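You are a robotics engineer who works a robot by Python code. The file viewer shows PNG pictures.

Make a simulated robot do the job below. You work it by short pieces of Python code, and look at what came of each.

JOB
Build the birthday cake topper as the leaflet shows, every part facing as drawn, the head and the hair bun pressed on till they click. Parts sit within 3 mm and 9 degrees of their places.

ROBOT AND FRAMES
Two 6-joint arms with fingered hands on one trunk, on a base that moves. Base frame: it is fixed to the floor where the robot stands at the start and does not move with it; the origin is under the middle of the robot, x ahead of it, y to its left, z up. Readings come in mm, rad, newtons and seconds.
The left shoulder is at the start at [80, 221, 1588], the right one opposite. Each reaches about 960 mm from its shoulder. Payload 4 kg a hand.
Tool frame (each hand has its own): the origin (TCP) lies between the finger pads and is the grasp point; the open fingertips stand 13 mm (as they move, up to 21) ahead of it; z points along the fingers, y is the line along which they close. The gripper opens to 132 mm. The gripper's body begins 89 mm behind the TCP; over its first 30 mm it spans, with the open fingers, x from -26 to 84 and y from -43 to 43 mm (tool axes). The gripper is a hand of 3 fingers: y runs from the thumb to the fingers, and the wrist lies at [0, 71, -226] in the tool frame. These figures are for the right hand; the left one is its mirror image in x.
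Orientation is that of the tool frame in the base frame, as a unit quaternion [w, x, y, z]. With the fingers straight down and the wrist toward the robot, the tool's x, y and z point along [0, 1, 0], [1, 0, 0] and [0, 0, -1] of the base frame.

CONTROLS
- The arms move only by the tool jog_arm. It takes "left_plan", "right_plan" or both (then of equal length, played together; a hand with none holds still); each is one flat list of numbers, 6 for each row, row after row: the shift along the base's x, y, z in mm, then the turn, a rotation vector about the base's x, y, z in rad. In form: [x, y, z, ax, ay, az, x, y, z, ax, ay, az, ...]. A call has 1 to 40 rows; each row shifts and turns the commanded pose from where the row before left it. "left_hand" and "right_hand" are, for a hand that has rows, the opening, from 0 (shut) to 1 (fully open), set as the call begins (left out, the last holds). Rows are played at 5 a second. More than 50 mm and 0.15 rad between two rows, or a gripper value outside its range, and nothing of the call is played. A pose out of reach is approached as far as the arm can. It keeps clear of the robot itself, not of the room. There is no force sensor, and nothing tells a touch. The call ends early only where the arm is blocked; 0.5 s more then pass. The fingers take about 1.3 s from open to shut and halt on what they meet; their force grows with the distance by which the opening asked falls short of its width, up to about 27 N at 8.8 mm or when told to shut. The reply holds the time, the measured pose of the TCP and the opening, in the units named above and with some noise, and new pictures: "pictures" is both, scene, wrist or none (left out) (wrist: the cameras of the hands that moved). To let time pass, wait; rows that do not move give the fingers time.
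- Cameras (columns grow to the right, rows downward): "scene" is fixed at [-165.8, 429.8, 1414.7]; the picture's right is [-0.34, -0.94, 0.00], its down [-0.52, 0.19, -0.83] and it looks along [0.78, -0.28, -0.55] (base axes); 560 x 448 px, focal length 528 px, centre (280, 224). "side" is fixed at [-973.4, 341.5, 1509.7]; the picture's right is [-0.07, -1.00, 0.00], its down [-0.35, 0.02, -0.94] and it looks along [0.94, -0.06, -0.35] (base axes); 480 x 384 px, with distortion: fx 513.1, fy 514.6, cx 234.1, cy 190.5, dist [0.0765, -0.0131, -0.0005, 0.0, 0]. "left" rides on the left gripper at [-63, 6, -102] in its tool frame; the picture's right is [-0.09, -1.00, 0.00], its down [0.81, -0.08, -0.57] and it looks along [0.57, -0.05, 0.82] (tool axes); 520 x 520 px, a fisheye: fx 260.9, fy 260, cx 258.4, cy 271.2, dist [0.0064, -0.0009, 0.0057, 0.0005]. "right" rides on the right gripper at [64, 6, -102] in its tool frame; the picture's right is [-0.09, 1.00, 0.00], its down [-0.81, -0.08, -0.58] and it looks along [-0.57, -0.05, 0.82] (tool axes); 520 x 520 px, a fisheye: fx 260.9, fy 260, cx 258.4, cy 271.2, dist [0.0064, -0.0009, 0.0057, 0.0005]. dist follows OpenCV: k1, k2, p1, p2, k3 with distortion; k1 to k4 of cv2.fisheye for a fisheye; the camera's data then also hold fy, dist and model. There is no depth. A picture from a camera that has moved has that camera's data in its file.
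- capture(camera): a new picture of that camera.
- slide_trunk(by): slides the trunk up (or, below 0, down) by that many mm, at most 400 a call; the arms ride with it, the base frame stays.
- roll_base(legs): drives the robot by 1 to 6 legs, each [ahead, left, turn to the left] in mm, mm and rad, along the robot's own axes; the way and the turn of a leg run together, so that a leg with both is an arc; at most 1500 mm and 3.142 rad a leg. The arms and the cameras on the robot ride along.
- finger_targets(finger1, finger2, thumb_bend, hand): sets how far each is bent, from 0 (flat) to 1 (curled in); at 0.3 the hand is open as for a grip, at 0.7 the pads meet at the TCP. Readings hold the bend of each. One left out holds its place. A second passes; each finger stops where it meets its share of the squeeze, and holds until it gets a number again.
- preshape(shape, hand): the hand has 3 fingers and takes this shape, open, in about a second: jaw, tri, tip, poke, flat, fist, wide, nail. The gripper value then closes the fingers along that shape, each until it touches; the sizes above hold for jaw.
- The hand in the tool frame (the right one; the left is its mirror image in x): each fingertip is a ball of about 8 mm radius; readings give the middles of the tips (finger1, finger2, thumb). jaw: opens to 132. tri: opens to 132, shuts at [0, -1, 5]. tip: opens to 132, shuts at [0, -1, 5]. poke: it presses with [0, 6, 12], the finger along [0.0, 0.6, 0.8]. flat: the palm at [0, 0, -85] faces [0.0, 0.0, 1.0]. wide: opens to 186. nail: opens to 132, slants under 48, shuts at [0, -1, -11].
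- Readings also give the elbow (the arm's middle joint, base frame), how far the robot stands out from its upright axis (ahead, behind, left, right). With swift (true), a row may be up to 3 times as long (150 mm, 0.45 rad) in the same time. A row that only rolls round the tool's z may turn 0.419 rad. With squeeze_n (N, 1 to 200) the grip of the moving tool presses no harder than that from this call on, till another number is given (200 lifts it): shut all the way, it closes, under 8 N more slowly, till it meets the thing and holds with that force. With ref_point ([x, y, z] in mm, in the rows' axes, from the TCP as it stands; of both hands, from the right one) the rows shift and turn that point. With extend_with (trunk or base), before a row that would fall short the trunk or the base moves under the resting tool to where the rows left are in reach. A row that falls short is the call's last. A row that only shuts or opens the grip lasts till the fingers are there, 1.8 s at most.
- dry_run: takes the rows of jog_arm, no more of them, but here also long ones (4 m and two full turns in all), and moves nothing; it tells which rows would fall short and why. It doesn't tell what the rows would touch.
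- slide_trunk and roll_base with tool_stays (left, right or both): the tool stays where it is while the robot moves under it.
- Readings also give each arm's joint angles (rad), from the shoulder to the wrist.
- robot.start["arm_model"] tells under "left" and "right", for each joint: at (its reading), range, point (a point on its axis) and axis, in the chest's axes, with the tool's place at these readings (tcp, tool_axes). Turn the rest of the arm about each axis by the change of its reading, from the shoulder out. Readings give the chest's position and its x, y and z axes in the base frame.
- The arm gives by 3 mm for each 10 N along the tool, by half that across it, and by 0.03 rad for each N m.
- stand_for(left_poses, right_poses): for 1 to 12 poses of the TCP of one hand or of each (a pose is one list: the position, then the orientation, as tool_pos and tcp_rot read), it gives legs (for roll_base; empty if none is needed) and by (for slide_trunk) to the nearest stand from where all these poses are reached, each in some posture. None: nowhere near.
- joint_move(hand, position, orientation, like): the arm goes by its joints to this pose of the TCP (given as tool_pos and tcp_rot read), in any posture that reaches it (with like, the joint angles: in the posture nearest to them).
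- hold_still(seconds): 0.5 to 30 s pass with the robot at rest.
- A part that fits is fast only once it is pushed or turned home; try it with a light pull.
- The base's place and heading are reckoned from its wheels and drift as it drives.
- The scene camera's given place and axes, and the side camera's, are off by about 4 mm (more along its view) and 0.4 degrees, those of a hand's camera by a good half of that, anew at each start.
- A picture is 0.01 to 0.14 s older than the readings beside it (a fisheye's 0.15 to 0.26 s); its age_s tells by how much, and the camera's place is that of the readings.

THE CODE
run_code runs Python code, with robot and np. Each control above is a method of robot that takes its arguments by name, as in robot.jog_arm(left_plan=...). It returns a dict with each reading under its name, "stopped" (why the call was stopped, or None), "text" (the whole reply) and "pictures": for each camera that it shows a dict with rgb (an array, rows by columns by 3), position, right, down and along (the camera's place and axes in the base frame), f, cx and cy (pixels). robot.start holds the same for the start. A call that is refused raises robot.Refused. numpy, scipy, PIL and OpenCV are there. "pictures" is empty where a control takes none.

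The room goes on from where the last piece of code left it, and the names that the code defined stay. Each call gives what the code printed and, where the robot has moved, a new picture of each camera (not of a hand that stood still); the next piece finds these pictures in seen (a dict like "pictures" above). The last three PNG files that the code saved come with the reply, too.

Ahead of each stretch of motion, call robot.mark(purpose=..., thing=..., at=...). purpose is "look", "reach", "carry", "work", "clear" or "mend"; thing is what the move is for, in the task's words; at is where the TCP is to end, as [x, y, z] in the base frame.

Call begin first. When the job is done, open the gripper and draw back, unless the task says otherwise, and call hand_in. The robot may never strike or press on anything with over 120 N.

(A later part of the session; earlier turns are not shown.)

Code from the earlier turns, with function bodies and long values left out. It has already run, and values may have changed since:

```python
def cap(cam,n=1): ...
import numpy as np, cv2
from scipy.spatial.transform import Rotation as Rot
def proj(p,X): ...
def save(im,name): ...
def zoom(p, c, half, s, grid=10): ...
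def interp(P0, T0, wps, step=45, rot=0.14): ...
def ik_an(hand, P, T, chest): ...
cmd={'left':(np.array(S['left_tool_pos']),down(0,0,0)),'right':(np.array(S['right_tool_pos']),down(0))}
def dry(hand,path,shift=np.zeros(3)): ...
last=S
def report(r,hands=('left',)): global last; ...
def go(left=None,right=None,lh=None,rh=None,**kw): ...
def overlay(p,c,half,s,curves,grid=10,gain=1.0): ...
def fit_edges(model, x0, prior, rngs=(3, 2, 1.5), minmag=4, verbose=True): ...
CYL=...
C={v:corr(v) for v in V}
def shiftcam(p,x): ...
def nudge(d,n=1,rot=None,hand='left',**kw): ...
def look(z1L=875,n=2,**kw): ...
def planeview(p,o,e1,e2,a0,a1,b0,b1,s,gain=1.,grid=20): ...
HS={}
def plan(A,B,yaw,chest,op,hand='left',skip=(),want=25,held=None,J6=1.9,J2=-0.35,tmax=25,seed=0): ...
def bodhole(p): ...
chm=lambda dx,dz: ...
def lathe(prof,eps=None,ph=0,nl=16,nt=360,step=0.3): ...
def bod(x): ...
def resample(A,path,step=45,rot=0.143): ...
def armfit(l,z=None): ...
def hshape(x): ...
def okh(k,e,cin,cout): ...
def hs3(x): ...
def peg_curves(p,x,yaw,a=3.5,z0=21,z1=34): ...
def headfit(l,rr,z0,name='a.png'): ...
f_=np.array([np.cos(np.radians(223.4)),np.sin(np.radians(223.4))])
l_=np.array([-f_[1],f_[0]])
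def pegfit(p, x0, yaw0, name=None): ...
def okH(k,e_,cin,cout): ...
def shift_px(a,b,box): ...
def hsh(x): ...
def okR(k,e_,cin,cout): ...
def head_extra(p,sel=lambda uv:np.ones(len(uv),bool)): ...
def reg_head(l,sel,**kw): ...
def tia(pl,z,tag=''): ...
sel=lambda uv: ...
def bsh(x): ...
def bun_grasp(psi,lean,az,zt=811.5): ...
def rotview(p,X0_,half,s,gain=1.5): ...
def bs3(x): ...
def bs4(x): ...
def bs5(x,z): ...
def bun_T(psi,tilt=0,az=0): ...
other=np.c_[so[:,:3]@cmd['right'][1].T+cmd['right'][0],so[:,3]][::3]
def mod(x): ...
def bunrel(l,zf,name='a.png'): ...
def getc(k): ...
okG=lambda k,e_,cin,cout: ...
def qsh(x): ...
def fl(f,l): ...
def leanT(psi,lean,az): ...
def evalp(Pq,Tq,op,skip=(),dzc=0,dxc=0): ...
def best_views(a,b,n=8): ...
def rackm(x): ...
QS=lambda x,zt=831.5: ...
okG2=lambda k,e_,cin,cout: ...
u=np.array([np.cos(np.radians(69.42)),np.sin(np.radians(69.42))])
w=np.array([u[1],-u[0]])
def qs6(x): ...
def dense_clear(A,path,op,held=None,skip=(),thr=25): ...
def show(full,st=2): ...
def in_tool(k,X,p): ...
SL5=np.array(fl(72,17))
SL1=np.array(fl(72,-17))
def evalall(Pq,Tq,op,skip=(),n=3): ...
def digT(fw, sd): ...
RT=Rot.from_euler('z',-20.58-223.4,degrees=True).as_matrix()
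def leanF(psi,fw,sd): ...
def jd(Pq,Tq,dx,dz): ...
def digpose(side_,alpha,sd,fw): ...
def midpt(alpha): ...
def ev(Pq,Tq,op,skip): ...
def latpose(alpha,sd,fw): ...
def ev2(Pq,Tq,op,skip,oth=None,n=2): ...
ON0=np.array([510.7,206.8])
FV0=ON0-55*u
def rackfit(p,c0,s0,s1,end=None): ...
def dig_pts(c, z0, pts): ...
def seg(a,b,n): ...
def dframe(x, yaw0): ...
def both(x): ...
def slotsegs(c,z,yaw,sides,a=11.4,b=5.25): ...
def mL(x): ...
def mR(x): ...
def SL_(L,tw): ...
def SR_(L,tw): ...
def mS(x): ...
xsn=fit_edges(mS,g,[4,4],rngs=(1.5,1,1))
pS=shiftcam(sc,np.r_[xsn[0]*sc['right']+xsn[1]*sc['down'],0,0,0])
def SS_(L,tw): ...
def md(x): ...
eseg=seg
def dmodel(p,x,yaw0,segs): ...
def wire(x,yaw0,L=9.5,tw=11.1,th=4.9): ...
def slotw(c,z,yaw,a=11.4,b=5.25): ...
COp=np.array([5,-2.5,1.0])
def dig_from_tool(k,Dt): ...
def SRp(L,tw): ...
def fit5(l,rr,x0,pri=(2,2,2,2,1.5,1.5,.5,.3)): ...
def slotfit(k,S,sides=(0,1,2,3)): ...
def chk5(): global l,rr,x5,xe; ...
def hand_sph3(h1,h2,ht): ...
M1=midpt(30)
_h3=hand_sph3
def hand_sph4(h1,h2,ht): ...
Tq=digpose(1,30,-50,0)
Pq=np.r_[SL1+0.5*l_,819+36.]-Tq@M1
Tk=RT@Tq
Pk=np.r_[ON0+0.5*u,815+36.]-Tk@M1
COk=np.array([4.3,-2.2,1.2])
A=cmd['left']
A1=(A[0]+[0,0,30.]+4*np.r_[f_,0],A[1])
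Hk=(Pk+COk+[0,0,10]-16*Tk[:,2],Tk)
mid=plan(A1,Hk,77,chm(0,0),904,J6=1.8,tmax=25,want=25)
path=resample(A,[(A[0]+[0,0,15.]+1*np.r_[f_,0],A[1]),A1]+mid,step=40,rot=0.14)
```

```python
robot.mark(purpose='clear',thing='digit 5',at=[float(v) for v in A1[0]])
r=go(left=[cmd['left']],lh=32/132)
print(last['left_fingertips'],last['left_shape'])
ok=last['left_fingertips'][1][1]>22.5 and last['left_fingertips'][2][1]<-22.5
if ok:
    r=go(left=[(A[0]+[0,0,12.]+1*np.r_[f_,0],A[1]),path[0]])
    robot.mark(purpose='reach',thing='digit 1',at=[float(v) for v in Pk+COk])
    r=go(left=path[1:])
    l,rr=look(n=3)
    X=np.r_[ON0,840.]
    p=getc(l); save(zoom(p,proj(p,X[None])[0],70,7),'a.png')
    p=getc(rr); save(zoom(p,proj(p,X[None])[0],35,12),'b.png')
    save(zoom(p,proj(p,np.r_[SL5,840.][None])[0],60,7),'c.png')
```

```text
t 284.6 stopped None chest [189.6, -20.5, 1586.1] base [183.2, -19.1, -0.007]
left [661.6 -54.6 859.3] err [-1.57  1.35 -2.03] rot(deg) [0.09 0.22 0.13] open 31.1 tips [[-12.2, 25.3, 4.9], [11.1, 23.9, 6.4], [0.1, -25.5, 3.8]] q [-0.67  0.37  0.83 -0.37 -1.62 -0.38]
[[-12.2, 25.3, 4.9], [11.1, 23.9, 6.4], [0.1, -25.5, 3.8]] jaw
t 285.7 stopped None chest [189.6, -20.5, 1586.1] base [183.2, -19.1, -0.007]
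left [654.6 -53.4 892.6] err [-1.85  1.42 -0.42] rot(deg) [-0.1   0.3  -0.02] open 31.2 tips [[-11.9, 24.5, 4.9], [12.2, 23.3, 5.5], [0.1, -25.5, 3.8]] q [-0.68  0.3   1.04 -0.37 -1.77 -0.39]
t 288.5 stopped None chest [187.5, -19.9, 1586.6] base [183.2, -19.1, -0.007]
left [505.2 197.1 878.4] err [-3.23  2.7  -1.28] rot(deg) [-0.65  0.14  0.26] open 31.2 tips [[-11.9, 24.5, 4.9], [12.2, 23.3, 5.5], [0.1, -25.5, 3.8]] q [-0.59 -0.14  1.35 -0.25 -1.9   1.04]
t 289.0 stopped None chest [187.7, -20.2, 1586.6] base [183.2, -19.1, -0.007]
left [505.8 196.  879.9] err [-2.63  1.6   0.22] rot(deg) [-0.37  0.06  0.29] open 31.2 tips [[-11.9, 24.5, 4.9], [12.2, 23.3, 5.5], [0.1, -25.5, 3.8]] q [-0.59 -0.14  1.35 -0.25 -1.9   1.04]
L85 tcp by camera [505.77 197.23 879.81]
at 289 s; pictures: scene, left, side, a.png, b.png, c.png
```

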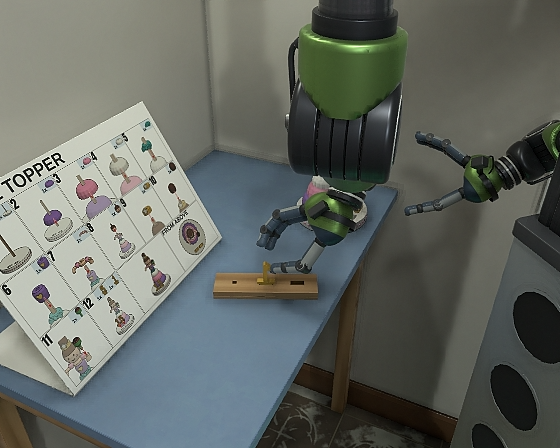

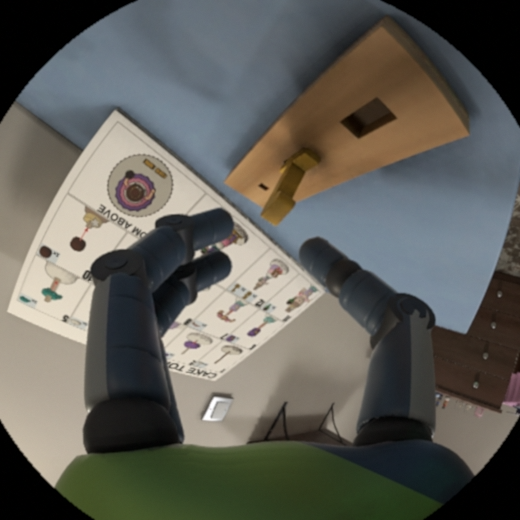

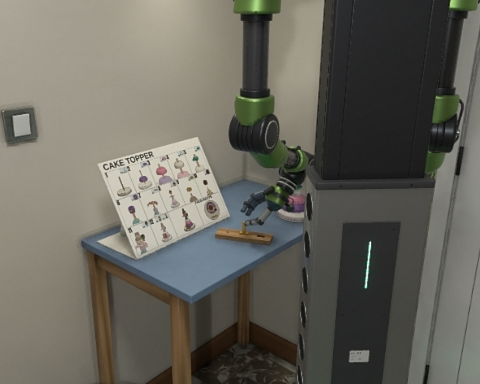

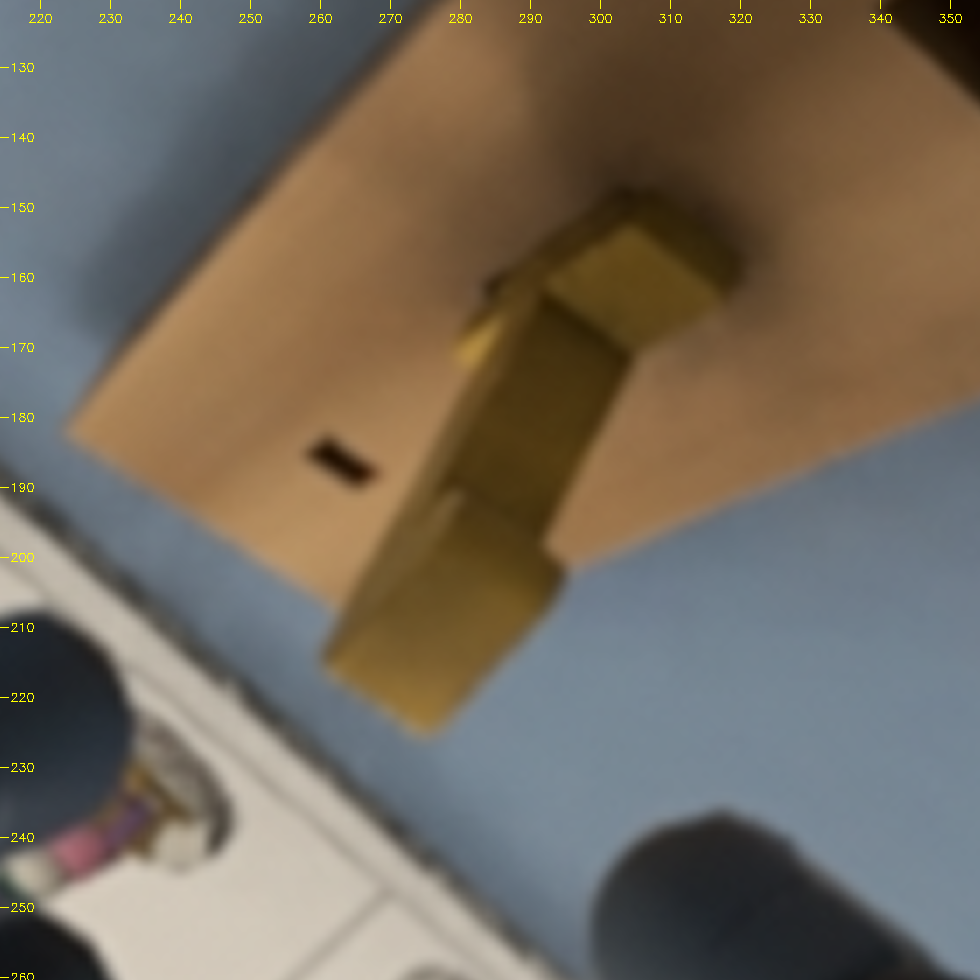

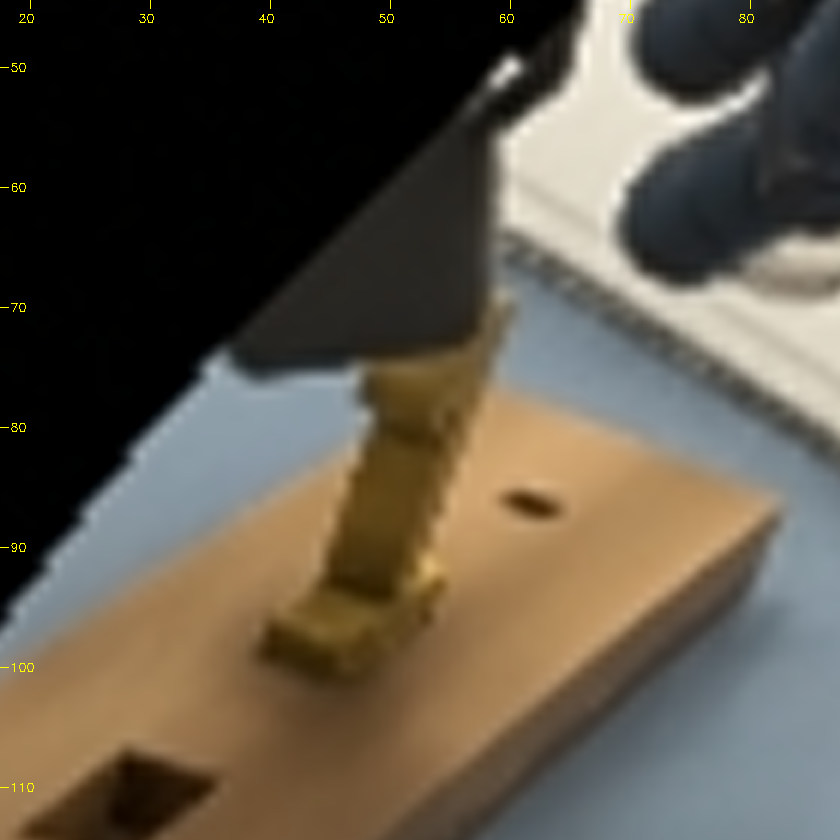

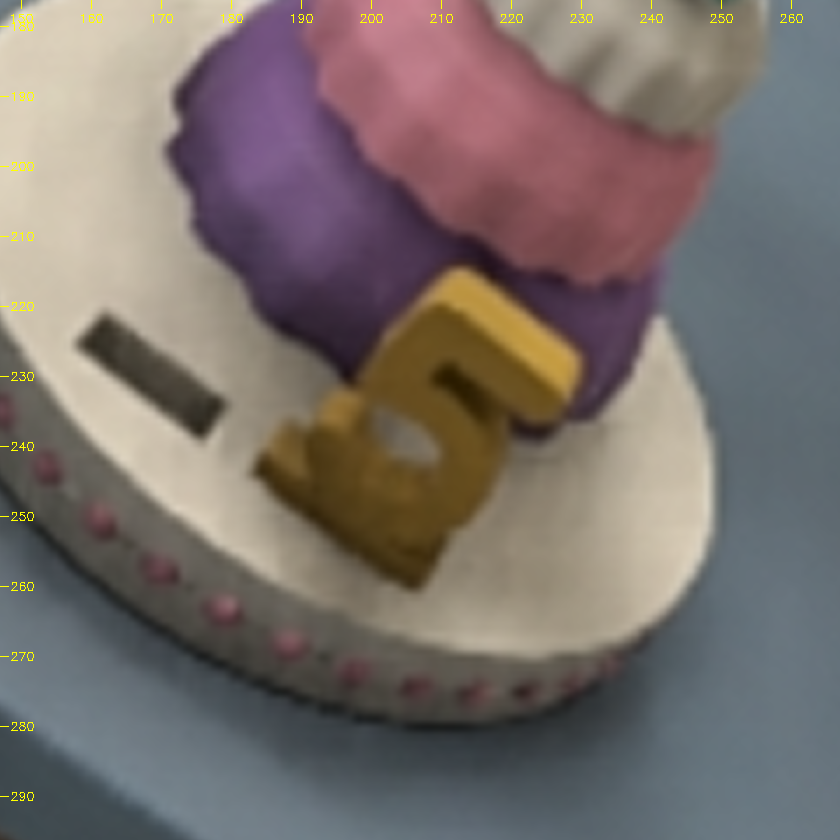

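```python
pL=getc('L85')
def wire1(x,yaw0,th=4.9,tab=False,L=9.7,tw=11.1):
    c,Q=dframe(x,yaw0); S=[]
    for n_ in(-th,th):
        S+=[((-15,n_,0),(-15,n_,4),3),((15,n_,0),(15,n_,4),3),((-15,n_,4),(-2.5,n_,4),7),((15,n_,4),(5.5,n_,4),6),((-2.5,n_,4),(-2.5,n_,31),14),((5.5,n_,4),(5.5,n_,40),16),((-11,n_,35),(-1,n_,42.5),7)]
        if tab: S+=[((-tw,n_,-L),(tw,n_,-L),14),((-tw,n_,-L),(-tw,n_,0),6),((tw,n_,-L),(tw,n_,0),6)]
    for s in(-1,1):
        S+=[((s*15,-th,4),(s*15,th,4),6),((s*15,-th,0),(s*15,th,0),6)]
        if tab: S+=[((s*tw,-th,-L),(s*tw,th,-L),6)]
    S+=[((-2.5,-th,4),(-2.5,th,4),6),((0,-th,43),(0,th,43),6)]
    return np.vstack([eseg(*s)[0] for s in S])@Q.T+c
x1=np.r_[ON0,815,0,0,0.]
X=np.r_[ON0,835.]
save(overlay(pL,proj(pL,X[None])[0]+[30,-25],90,5.5,[wire1(x1,69.42),slotw(FV0,815,69.42)],gain=1.5),'a.png')
def slotsegs(c,z,yaw,sides,a=11.4,b=5.25):
    uu=np.array([np.cos(np.radians(yaw)),np.sin(np.radians(yaw)),0]); nn=np.array([uu[1],-uu[0],0]); c=np.r_[c[:2],z]
    D={'f':(c+b*nn-.75*a*uu,c+b*nn+.75*a*uu,10),'b':(c-b*nn-.75*a*uu,c-b*nn+.75*a*uu,10),'l':(c-a*uu+.7*b*nn,c-a*uu-.7*b*nn,6),'r':(c+a*uu+.7*b*nn,c+a*uu-.7*b*nn,6)}
    return [eseg(*D[s]) for s in sides]
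save(overlay(pS,proj(pS,X[None])[0],20,22,[wire1(x1,69.42)],gain=1.3),'b.png')
```

```text
at 289 s; pictures: a.png, b.png
```

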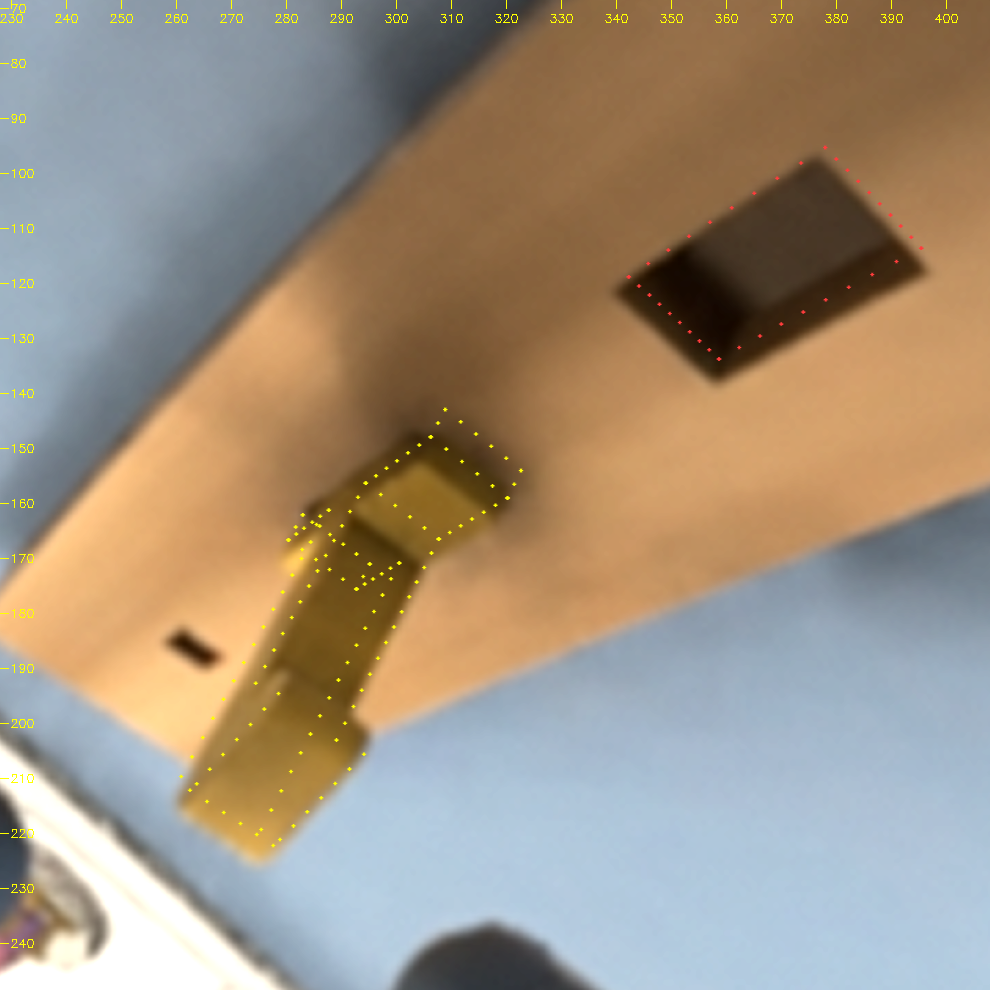

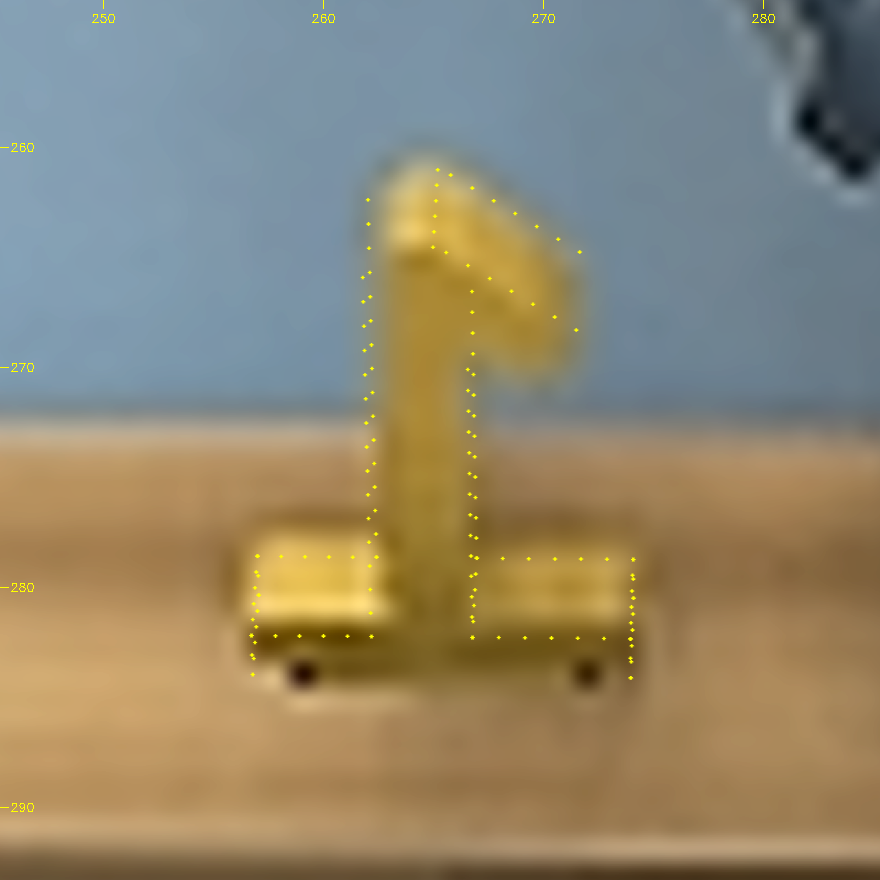

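```python
U3=np.r_[u,0]; W3=np.r_[w,0]; c0=np.r_[FV0,815.]
def mL(x):
    p=shiftcam(pL,np.r_[x[:6]]); o=[(p,*s) for s in slotsegs(FV0,815,69.42,'fblr',a=x[6],b=x[7])]
    o+=[(p,*eseg(c0+25.9*W3-25*U3,c0+25.9*W3+120*U3,24)),(p,*eseg(c0-25.9*W3-25*U3,c0-25.9*W3+50*U3,16))]
    return o
xs=fit_edges(mL,np.r_[-.3,-1.5,-1,0,0,0,11.4,5.3],[3,3,2,.15,.15,.15,.15,.15],rngs=(4,2,1.2),minmag=2); pL2=shiftcam(pL,xs[:6]); C['L85']=pL2
S1L=[((-15,-4,4.5),(-15,4,4.5),6),((-14,4.9,4.5),(-4,4.9,4.5),6),((-14,-4.9,4.5),(-4,-4.9,4.5),6),((-2.5,-4,4.5),(-2.5,4,4.5),6),((-2.5,-4.9,7),(-2.5,-4.9,24),10),((-2.5,4.9,7),(-2.5,4.9,24),10),((.5,-4,43),(.5,4,43),6),((-9,-4.9,36),(-2,-4.9,41.6),6)]
S1S=[((-14,-4.9,4.5),(-4,-4.9,4.5),5),((14,-4.9,4.5),(7,-4.9,4.5),4),((-14,4.9,4.5),(-4,4.9,4.5),5),((14,4.9,4.5),(7,4.9,4.5),4),((-15,-4,4.5),(-15,4,4.5),3),((15,-4,4.5),(15,4,4.5),3)]
def md(x): return dmodel(pL2,x[:6],69.42,S1L)+dmodel(pS,x[:6],69.42,S1S)
x1=fit_edges(md,np.r_[ON0+[.2,.6],815.5,0,0,0],[3,3,1,2,2,1],rngs=(3,2,1.2),minmag=2)
save(overlay(pL2,proj(pL,X[None])[0]+[30,-25],90,5.5,[np.vstack([m[1] for m in dmodel(pL2,x1,69.42,S1L)]),slotw(FV0,815,69.42)],gain=1.5),'a.png')
save(planeview(pS,np.r_[x1[:2],x1[2]]-4.9*W3,U3,[0,0,1.],-22,22,-5,55,12,gain=1.3,grid=5),'b.png')
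_,Pt,Tt=in_tool('L85',X,pL2); print('model tcp',Pt,'cmd-model',cmd['left'][0]-Pt,'rot',np.degrees(Rot.from_matrix(Tt@cmd['left'][1].T).as_rotvec()))
```

```text
fit [ 0.36 -1.21 -0.96  0.   -0.02  0.05 12.13  6.08] +- [0.24 0.21 0.29 0.13 0.14 0.05 0.06 0.03] n [10, 10, 6, 6, 17, 16] mad 0.06
fit [510.85 207.7  816.15   0.36   1.12   2.69] +- [0.08 0.19 0.14 0.47 0.21 0.54] n [6, 6, 6, 6, 10, 7, 6, 6, 5, 4, 5, 4, 2, 3] mad 0.15
model tcp [503.52 197.01 879.34] cmd-model [ 4.91 -2.61  0.34] rot [-0.44  0.01  0.32]
at 289 s; pictures: a.png, b.png
```

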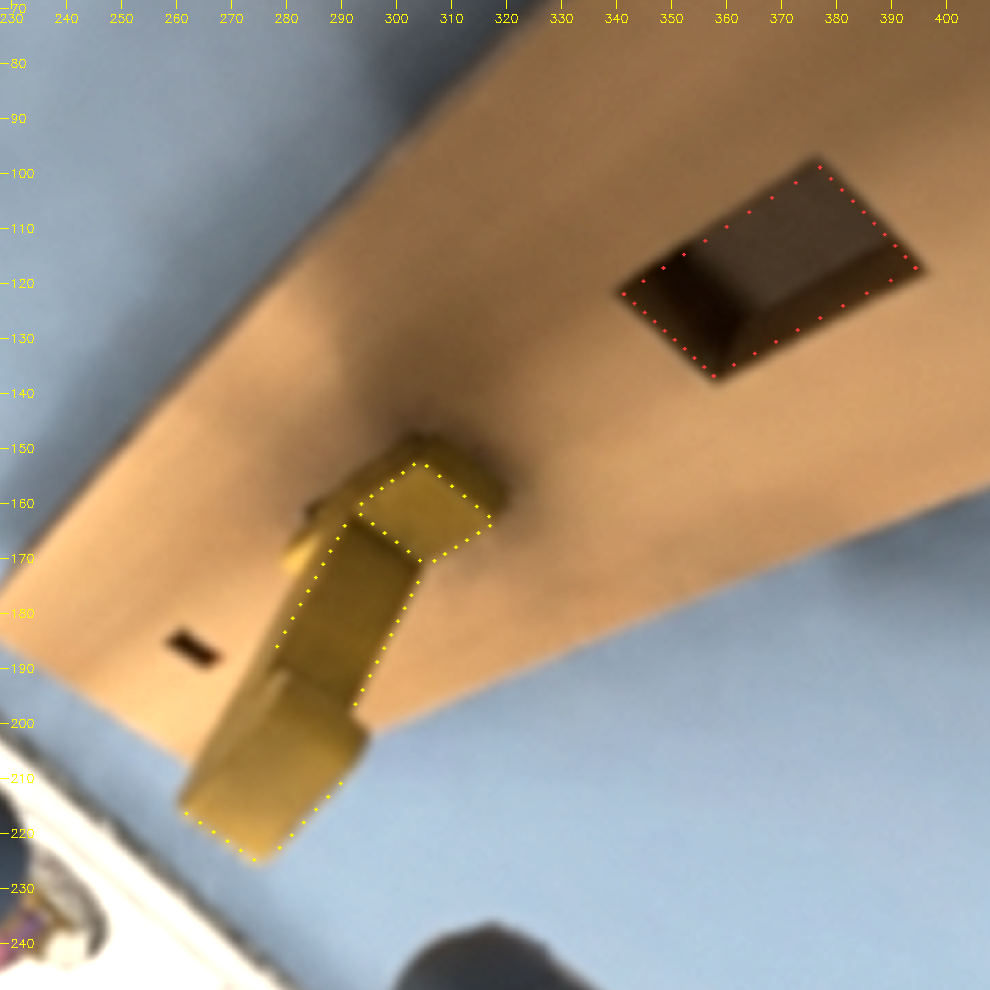

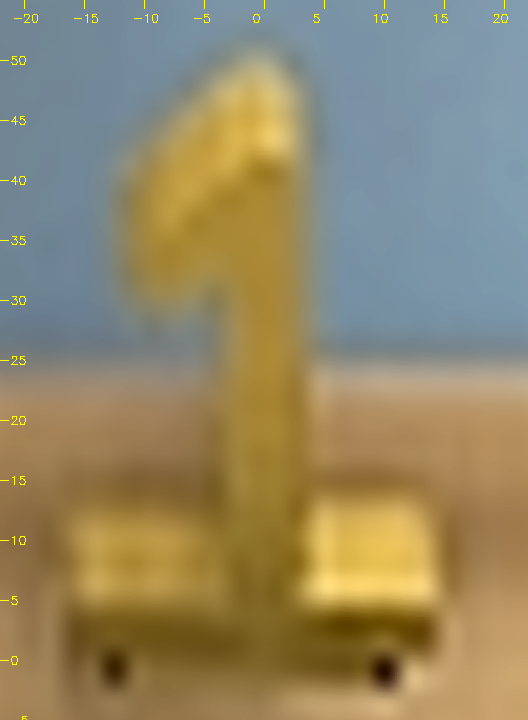

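```python
ON1=np.array([510.65,207.25]); G1=np.r_[ON1+0.4*w+0.2*u,851.2]
M1b=np.array([-6.2,-0.3,5.0])
Pk=G1-Tk@M1b; tgt=Pk+np.array([4.9,-2.5,0.6]); print(tgt, tgt-cmd['left'][0])
robot.mark(purpose='reach',thing='digit 1',at=[float(v) for v in tgt])
go(left=interp(*cmd['left'],[(tgt,Tk,3)]))
l,rr=look(n=3)
pL=getc(l)
xs=fit_edges(mL,np.r_[0,-1.2,-1,0,0,0,12.13,6.08],[3,3,2,.15,.15,.15,.05,.05],rngs=(4,2,1.2),minmag=2); pL2=shiftcam(pL,xs[:6]); C[l]=pL2
Xg,Pt,Tt=in_tool(l,G1,pL2); print('grasp pt in tool',Xg,'want',M1b,' err u,n,h',np.array([U3,W3,[0,0,1]])@(Tt@(M1b-Xg)))
tips=np.array([[-12.4,10.4,5.5],[0,-10.6,3.9]])@Tt.T+Pt
x1b=np.r_[ON1,816.15,.3,1,0]
save(overlay(pL2,proj(pL2,G1[None])[0],70,7,[wire1(x1b,69.42),tips,slotw(FV0,815,69.42)],gain=1.5),'a.png')
sc=cap('scene',4); pS2=shiftcam(sc,np.r_[xsn[0]*sc['right']+xsn[1]*sc['down'],0,0,0])
save(overlay(pS2,proj(pS2,G1[None])[0],32,14,[wire1(x1b,69.42),tips,np.array(last['left_fingertips'])@Tt.T+Pt],gain=1.3),'b.png')
```

```text
[513.24 205.53 859.24] [  4.81  11.13 -20.44]
t 290.0 stopped None chest [187.8, -20.2, 1586.6] base [183.2, -19.1, -0.007]
left [511.6 208.  858.3] err [-1.64  2.47 -0.94] rot(deg) [-0.45  0.12  0.3 ] open 31.2 tips [[-11.9, 24.5, 4.9], [12.2, 23.3, 5.5], [0.1, -25.5, 3.8]] q [-0.55 -0.11  1.25 -0.27 -1.82  1.01]
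t 290.5 stopped None chest [187.8, -20.2, 1586.6] base [183.2, -19.1, -0.007]
left [511.7 208.  858.3] err [-1.54  2.47 -0.94] rot(deg) [-0.52 -0.06  0.12] open 31.2 tips [[-11.9, 24.5, 4.9], [12.2, 23.3, 5.5], [0.1, -25.5, 3.8]] q [-0.55 -0.11  1.25 -0.27 -1.82  1.01]
L86 tcp by camera [513.49 208.08 858.71]
fit [-0.9  -0.86 -0.44  0.01 -0.06  0.04 12.16  6.11] +- [0.18 0.15 0.22 0.11 0.13 0.05 0.04 0.03] n [10, 10, 6, 6, 23, 16] mad 0.09
grasp pt in tool [-5.95 -1.94  4.54] want [-6.2 -0.3  5. ]  err u,n,h [0.75 1.54 0.17]
at 291 s; pictures: scene, left, side, a.png, b.png
```

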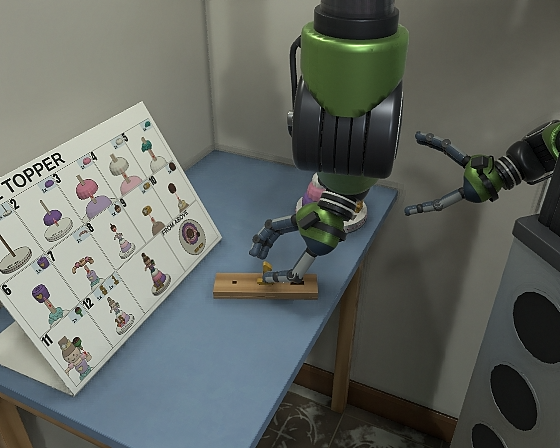

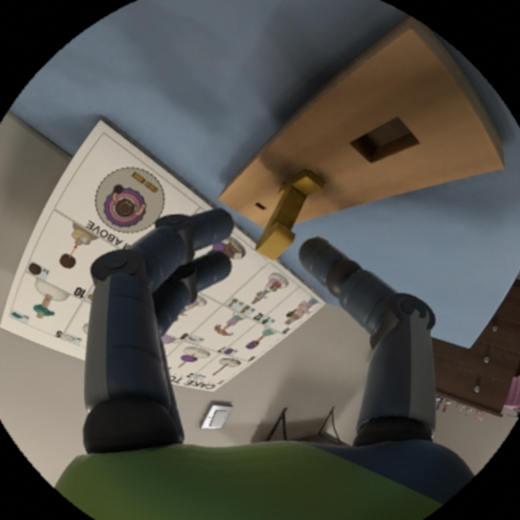

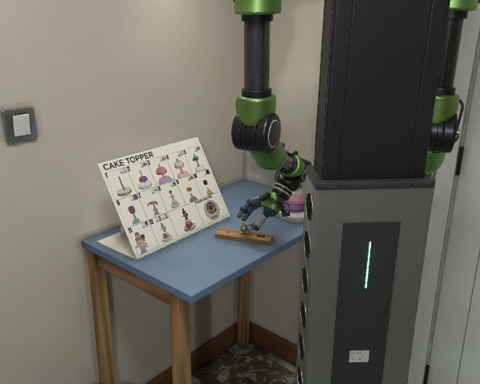

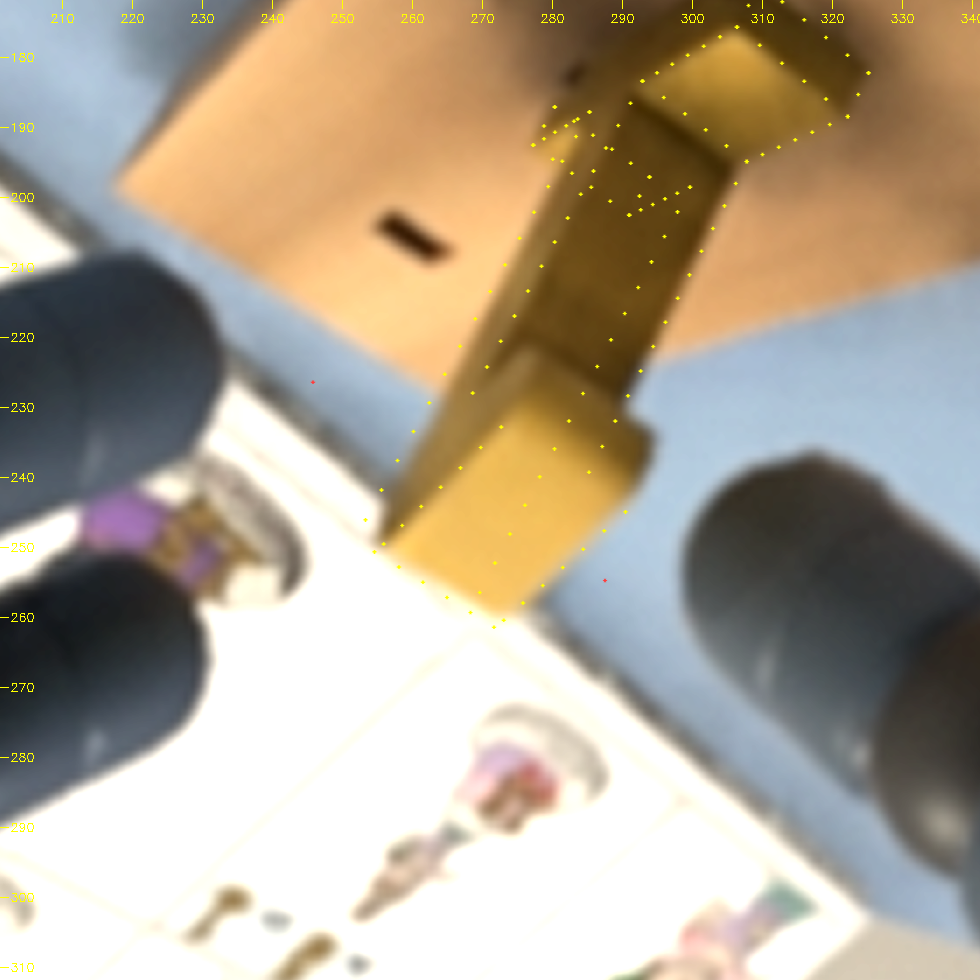

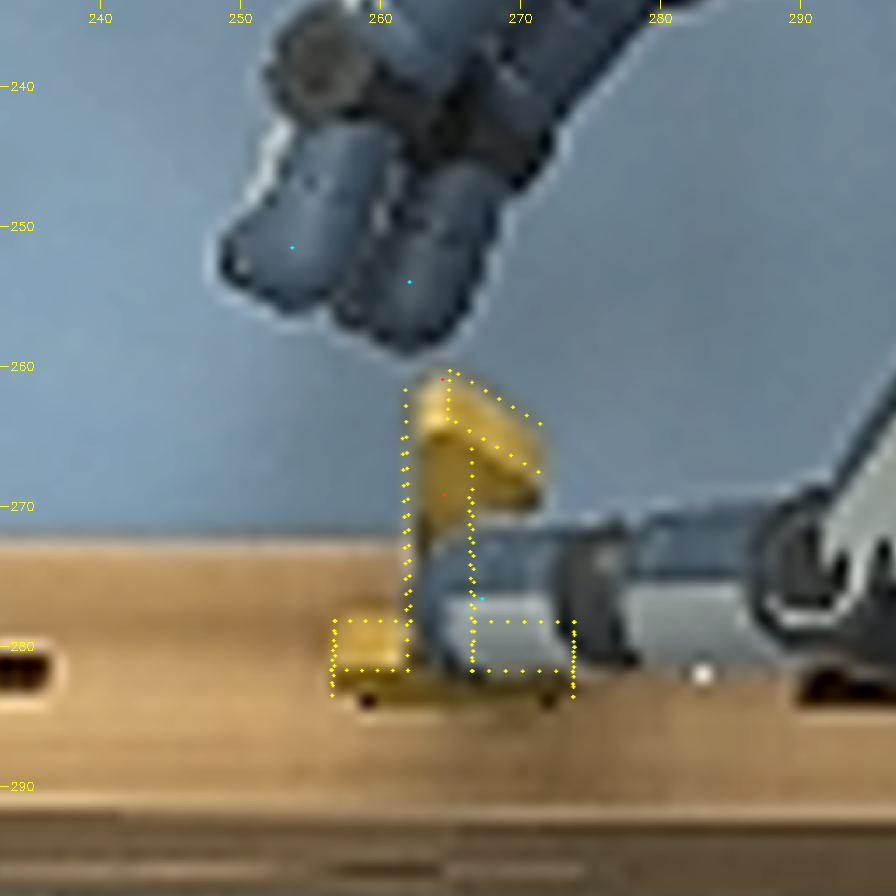

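```python
r=robot.finger_targets(finger1=0.76,thumb_bend=0.68,hand='left'); report(r,['left']); print(r['left_bend'])
l,rr=look(n=3); print(last['left_fingertips'],last['left_bend'])
pL=getc(l)
xs=fit_edges(mL,np.r_[-.9,-.9,-.4,0,0,0,12.13,6.08],[3,3,2,.15,.15,.15,.05,.05],rngs=(4,2,1.2),minmag=2); pL2=shiftcam(pL,xs[:6]); C[l]=pL2
Xg,Pt,Tt=in_tool(l,G1,pL2)
tips=np.array(last['left_fingertips'])@Tt.T+Pt; print('tips u,n,h',((tips-np.r_[ON1,816.15])@np.array([U3,W3,[0,0,1]]).T).round(1))
save(overlay(pL2,proj(pL2,G1[None])[0]+[5,-10],70,7,[wire1(x1b,69.42),tips],gain=1.4),'a.png')
sc=cap('scene',4); pS2=shiftcam(sc,np.r_[xsn[0]*sc['right']+xsn[1]*sc['down'],0,0,0])
save(overlay(pS2,proj(pS2,G1[None])[0],32,14,[wire1(x1b,69.42),tips],gain=1.3),'b.png')
```

```text
t 291.9 stopped None chest [187.7, -20.2, 1586.6] base [183.2, -19.1, -0.007]
left [511.6 208.  858.3] err [-1.64  2.47 -0.94] rot(deg) [-0.52 -0.06  0.12] open 10.3 tips [[-12.0, 8.3, 2.6], [12.2, 23.3, 5.5], [0.2, -13.1, 4.4]] q [-0.55 -0.11  1.25 -0.27 -1.82  1.01]
[0.71, 0.6, 0.68]
t 292.4 stopped None chest [187.7, -20.2, 1586.6] base [183.2, -19.1, -0.007]
left [511.6 208.  858.3] err [-1.64  2.47 -0.94] rot(deg) [-0.43 -0.02  0.24] open 8.9 tips [[-12.0, 7.7, 1.3], [12.2, 23.3, 5.5], [0.2, -13.1, 4.4]] q [-0.55 -0.11  1.25 -0.27 -1.82  1.01]
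L87 tcp by camera [513.47 208.08 858.81]
[[-12.0, 7.7, 1.3], [12.2, 23.3, 5.5], [0.2, -13.1, 4.4]] [0.71, 0.6, 0.68]
fit [-0.94 -0.94 -0.48  0.06 -0.04  0.03 12.17  6.11] +- [0.18 0.15 0.23 0.12 0.13 0.05 0.04 0.03] n [10, 10, 6, 6, 23, 16] mad 0.08
tips u,n,h [[ -2.6  11.7  37. ]
 [ 19.3  13.   56.2]
 [ -0.2 -12.4  35.1]]
at 292 s; pictures: scene, left, side, a.png, b.png
```

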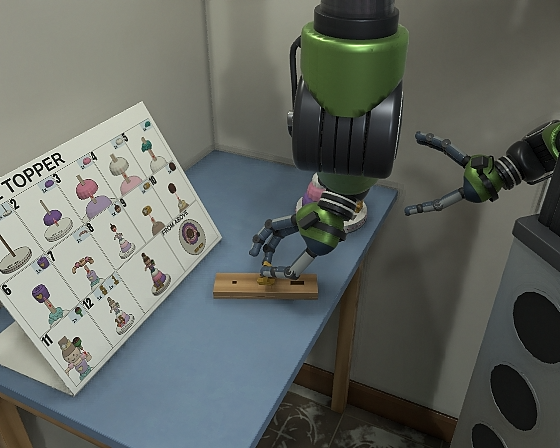

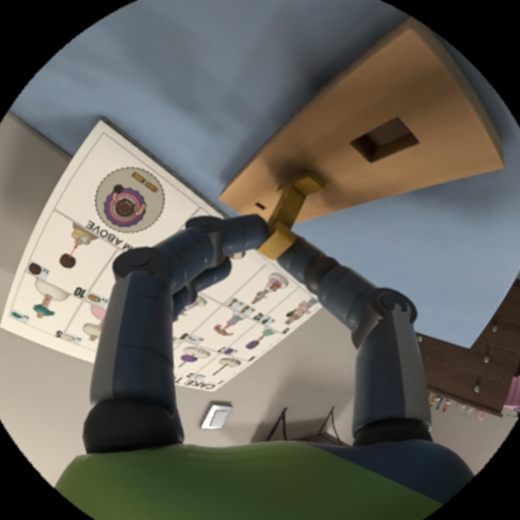

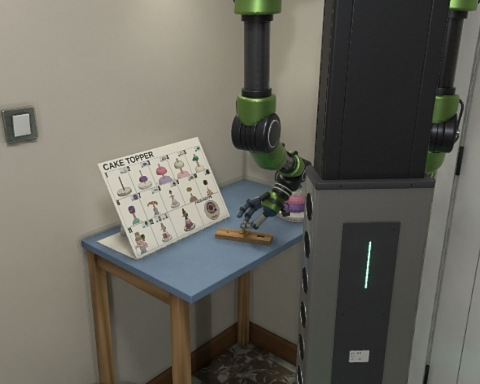

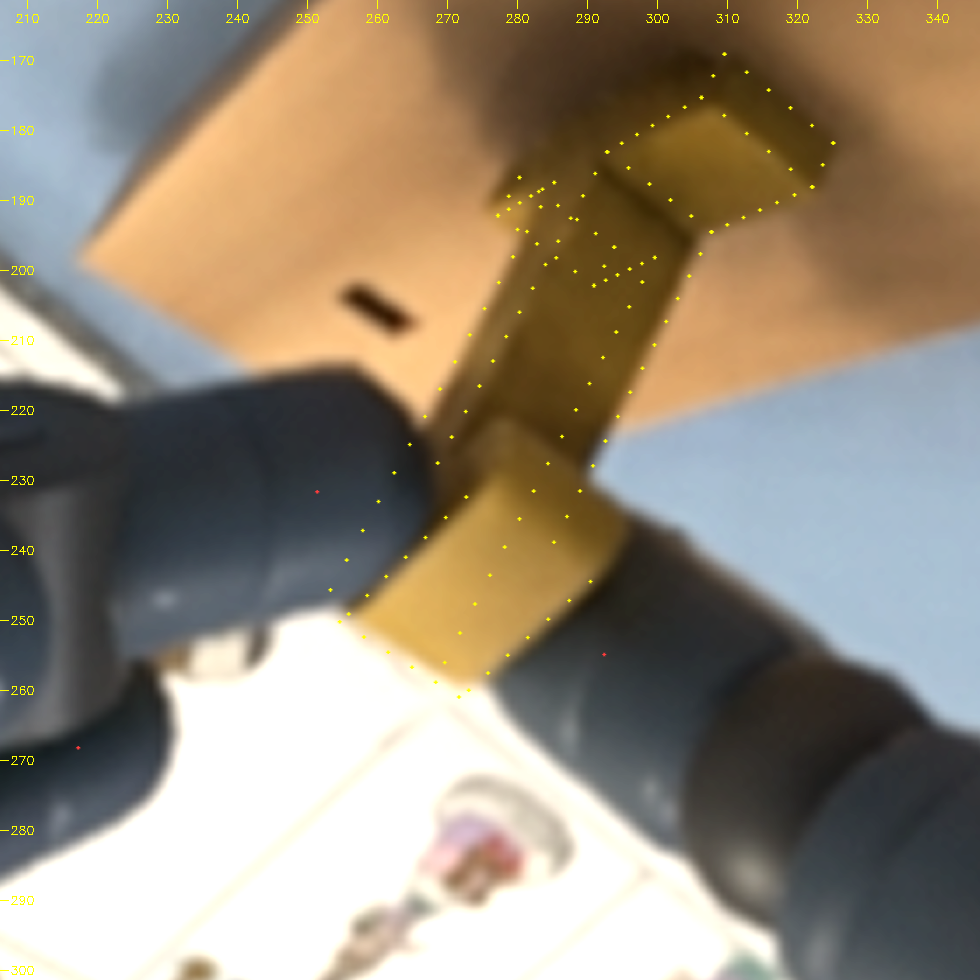

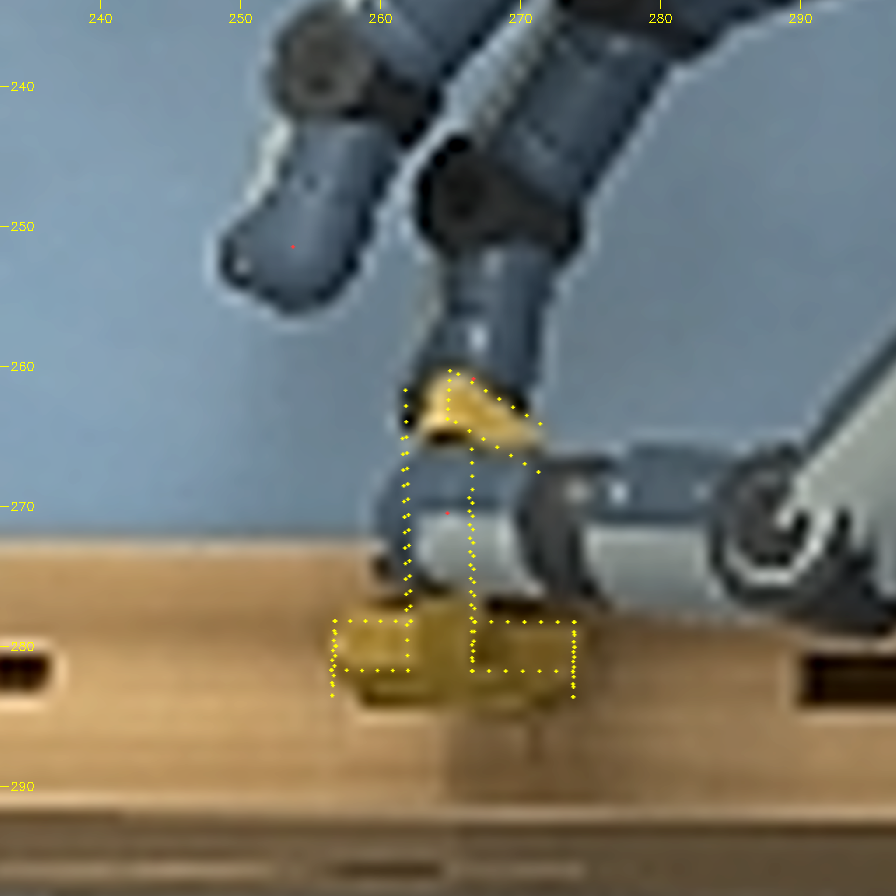

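```python
r=robot.capture(camera='left'); print(r.get('clock'),r.get('left_fingertips'),r.get('left_bend'),r.get('left_opening'))
r=robot.hold_still(seconds=1.0); report(r,['left']); print(r['left_bend'])
l,rr=look(n=4); print(last['left_fingertips'],last['left_bend'])
pL=getc(l)
xs=fit_edges(mL,np.r_[-.9,-.9,-.4,0,0,0,12.13,6.08],[3,3,2,.15,.15,.15,.05,.05],rngs=(4,2,1.2),minmag=2); pL2=shiftcam(pL,xs[:6]); C[l]=pL2
save(np.clip(zoom(pL2,proj(pL2,G1[None])[0]+[15,-20],55,9)*1.8,0,255).astype(np.uint8),'a.png')
p=getc(rr); save(zoom(p,proj(p,X[None])[0],30,14),'b.png')
```

```text
None None None None
t 293.4 stopped None chest [187.7, -20.2, 1586.6] base [183.2, -19.1, -0.007]
left [511.6 208.  858.3] err [-1.64  2.47 -0.94] rot(deg) [-0.53  0.09  0.18] open 8.7 tips [[-12.0, 7.7, 1.3], [12.2, 23.3, 5.5], [-0.2, -12.2, 3.6]] q [-0.55 -0.11  1.25 -0.27 -1.82  1.01]
[0.71, 0.6, 0.68]
t 293.9 stopped None chest [187.7, -20.2, 1586.6] base [183.2, -19.1, -0.007]
left [511.6 208.  858.3] err [-1.64  2.47 -0.94] rot(deg) [-0.43 -0.02  0.24] open 8.7 tips [[-12.0, 7.7, 1.3], [12.2, 23.3, 5.5], [-0.2, -12.2, 3.6]] q [-0.55 -0.11  1.25 -0.27 -1.82  1.01]
L88 tcp by camera [513.49 208.08 858.72]
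[[-12.0, 7.7, 1.3], [12.2, 23.3, 5.5], [-0.2, -12.2, 3.6]] [0.71, 0.6, 0.68]
fit [-0.89 -0.92 -0.49  0.05 -0.02  0.04 12.18  6.11] +- [0.17 0.15 0.23 0.12 0.13 0.05 0.04 0.03] n [10, 10, 6, 6, 23, 16] mad 0.08
at 294 s; pictures: scene, side, a.png, b.png
```

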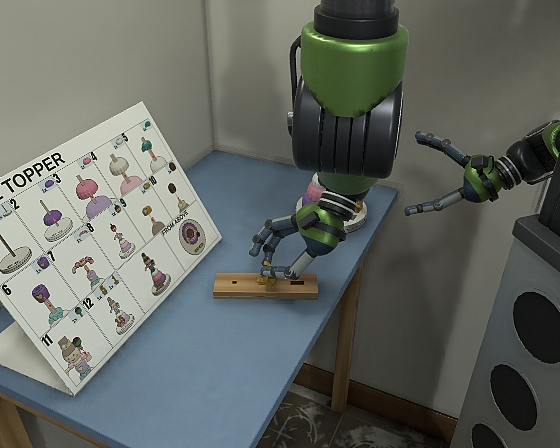

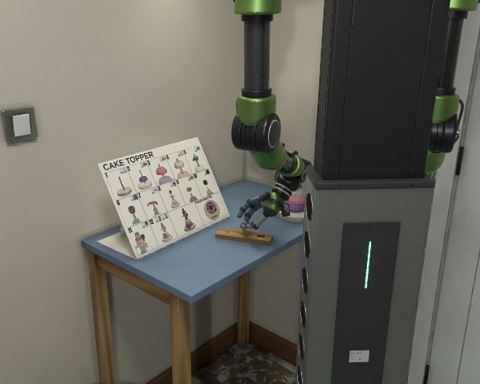

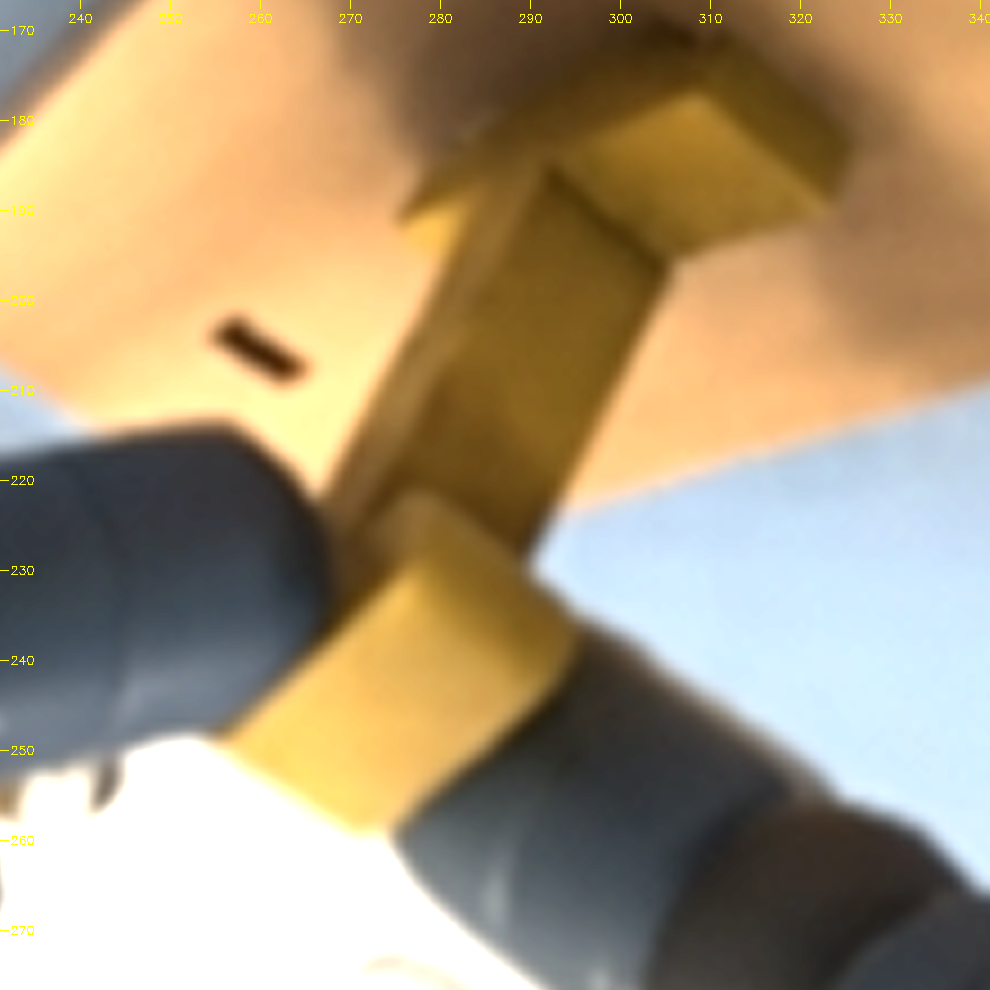

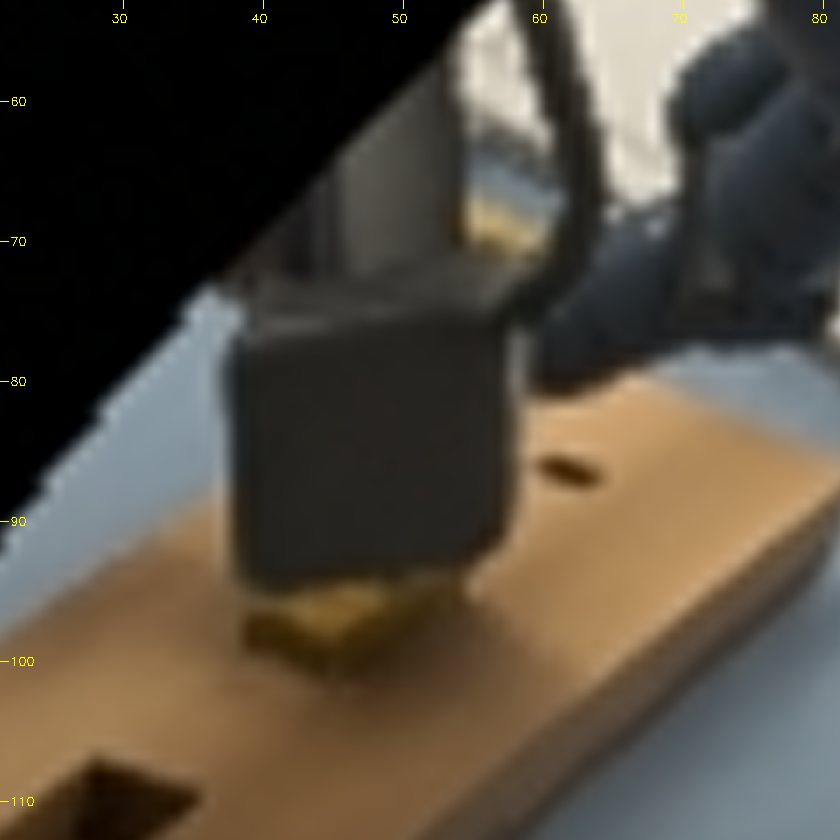

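```python
robot.mark(purpose='carry',thing='digit 1',at=[float(v) for v in Pq+COp])
P,T=cmd['left']
r=go(left=[(P+[0,0,4.],T),(P+[0,0,11.],T),(P+[0,0,19.],T)])
l,rr=look(n=4); print(last['left_fingertips'],last['left_bend'])
pL=getc(l)
xs=fit_edges(mL,np.r_[0,-1,-.6,0,0,0,12.15,6.1],[3,3,2,.15,.15,.15,.05,.05],rngs=(4,2,1.2),minmag=2); pL2=shiftcam(pL,xs[:6]); C[l]=pL2
x1c=np.r_[ON1,835.2,-5,0,0]
save(overlay(pL2,proj(pL2,G1[None]+[0,0,2])[0],65,7.5,[wire1(x1c,69.42,tab=True)],gain=1.6),'a.png')
p=getc(rr); save(zoom(p,proj(p,X[None])[0],30,14),'b.png')
sc=cap('scene',8); pS2=shiftcam(sc,np.r_[xsn[0]*sc['right']+xsn[1]*sc['down'],0,0,0])
save(overlay(pS2,proj(pS2,G1[None]-[0,0,8])[0],26,17,[wire1(x1c,69.42,tab=True)],gain=1.3),'c.png')
```

```text
t 295.0 stopped None chest [187.6, -20.2, 1586.6] base [183.2, -19.1, -0.007]
left [510.5 208.8 876.3] err [-2.74  3.27 -1.94] rot(deg) [-0.61  0.06  0.05] open 8.7 tips [[-12.0, 7.7, 1.3], [12.2, 23.3, 5.5], [-0.2, -12.2, 3.6]] q [-0.55 -0.14  1.34 -0.27 -1.88  1.  ]
t 295.5 stopped None chest [187.7, -20.2, 1586.6] base [183.2, -19.1, -0.007]
left [510.5 208.8 876.3] err [-2.74  3.27 -1.94] rot(deg) [-0.43 -0.02  0.24] open 8.7 tips [[-12.0, 7.7, 1.3], [12.2, 23.3, 5.5], [-0.2, -12.2, 3.6]] q [-0.55 -0.14  1.34 -0.27 -1.88  1.  ]
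L89 tcp by camera [511.94 206.68 876.28]
[[-12.0, 7.7, 1.3], [12.2, 23.3, 5.5], [-0.2, -12.2, 3.6]] [0.71, 0.6, 0.68]
fit [ 0.14  0.29  0.23  0.06 -0.02  0.03 12.16  6.11] +- [0.22 0.21 0.26 0.13 0.13 0.05 0.04 0.03] n [10, 10, 6, 6, 20, 16] mad 0.07
at 296 s; pictures: scene, left, side, a.png, b.png, c.png
```

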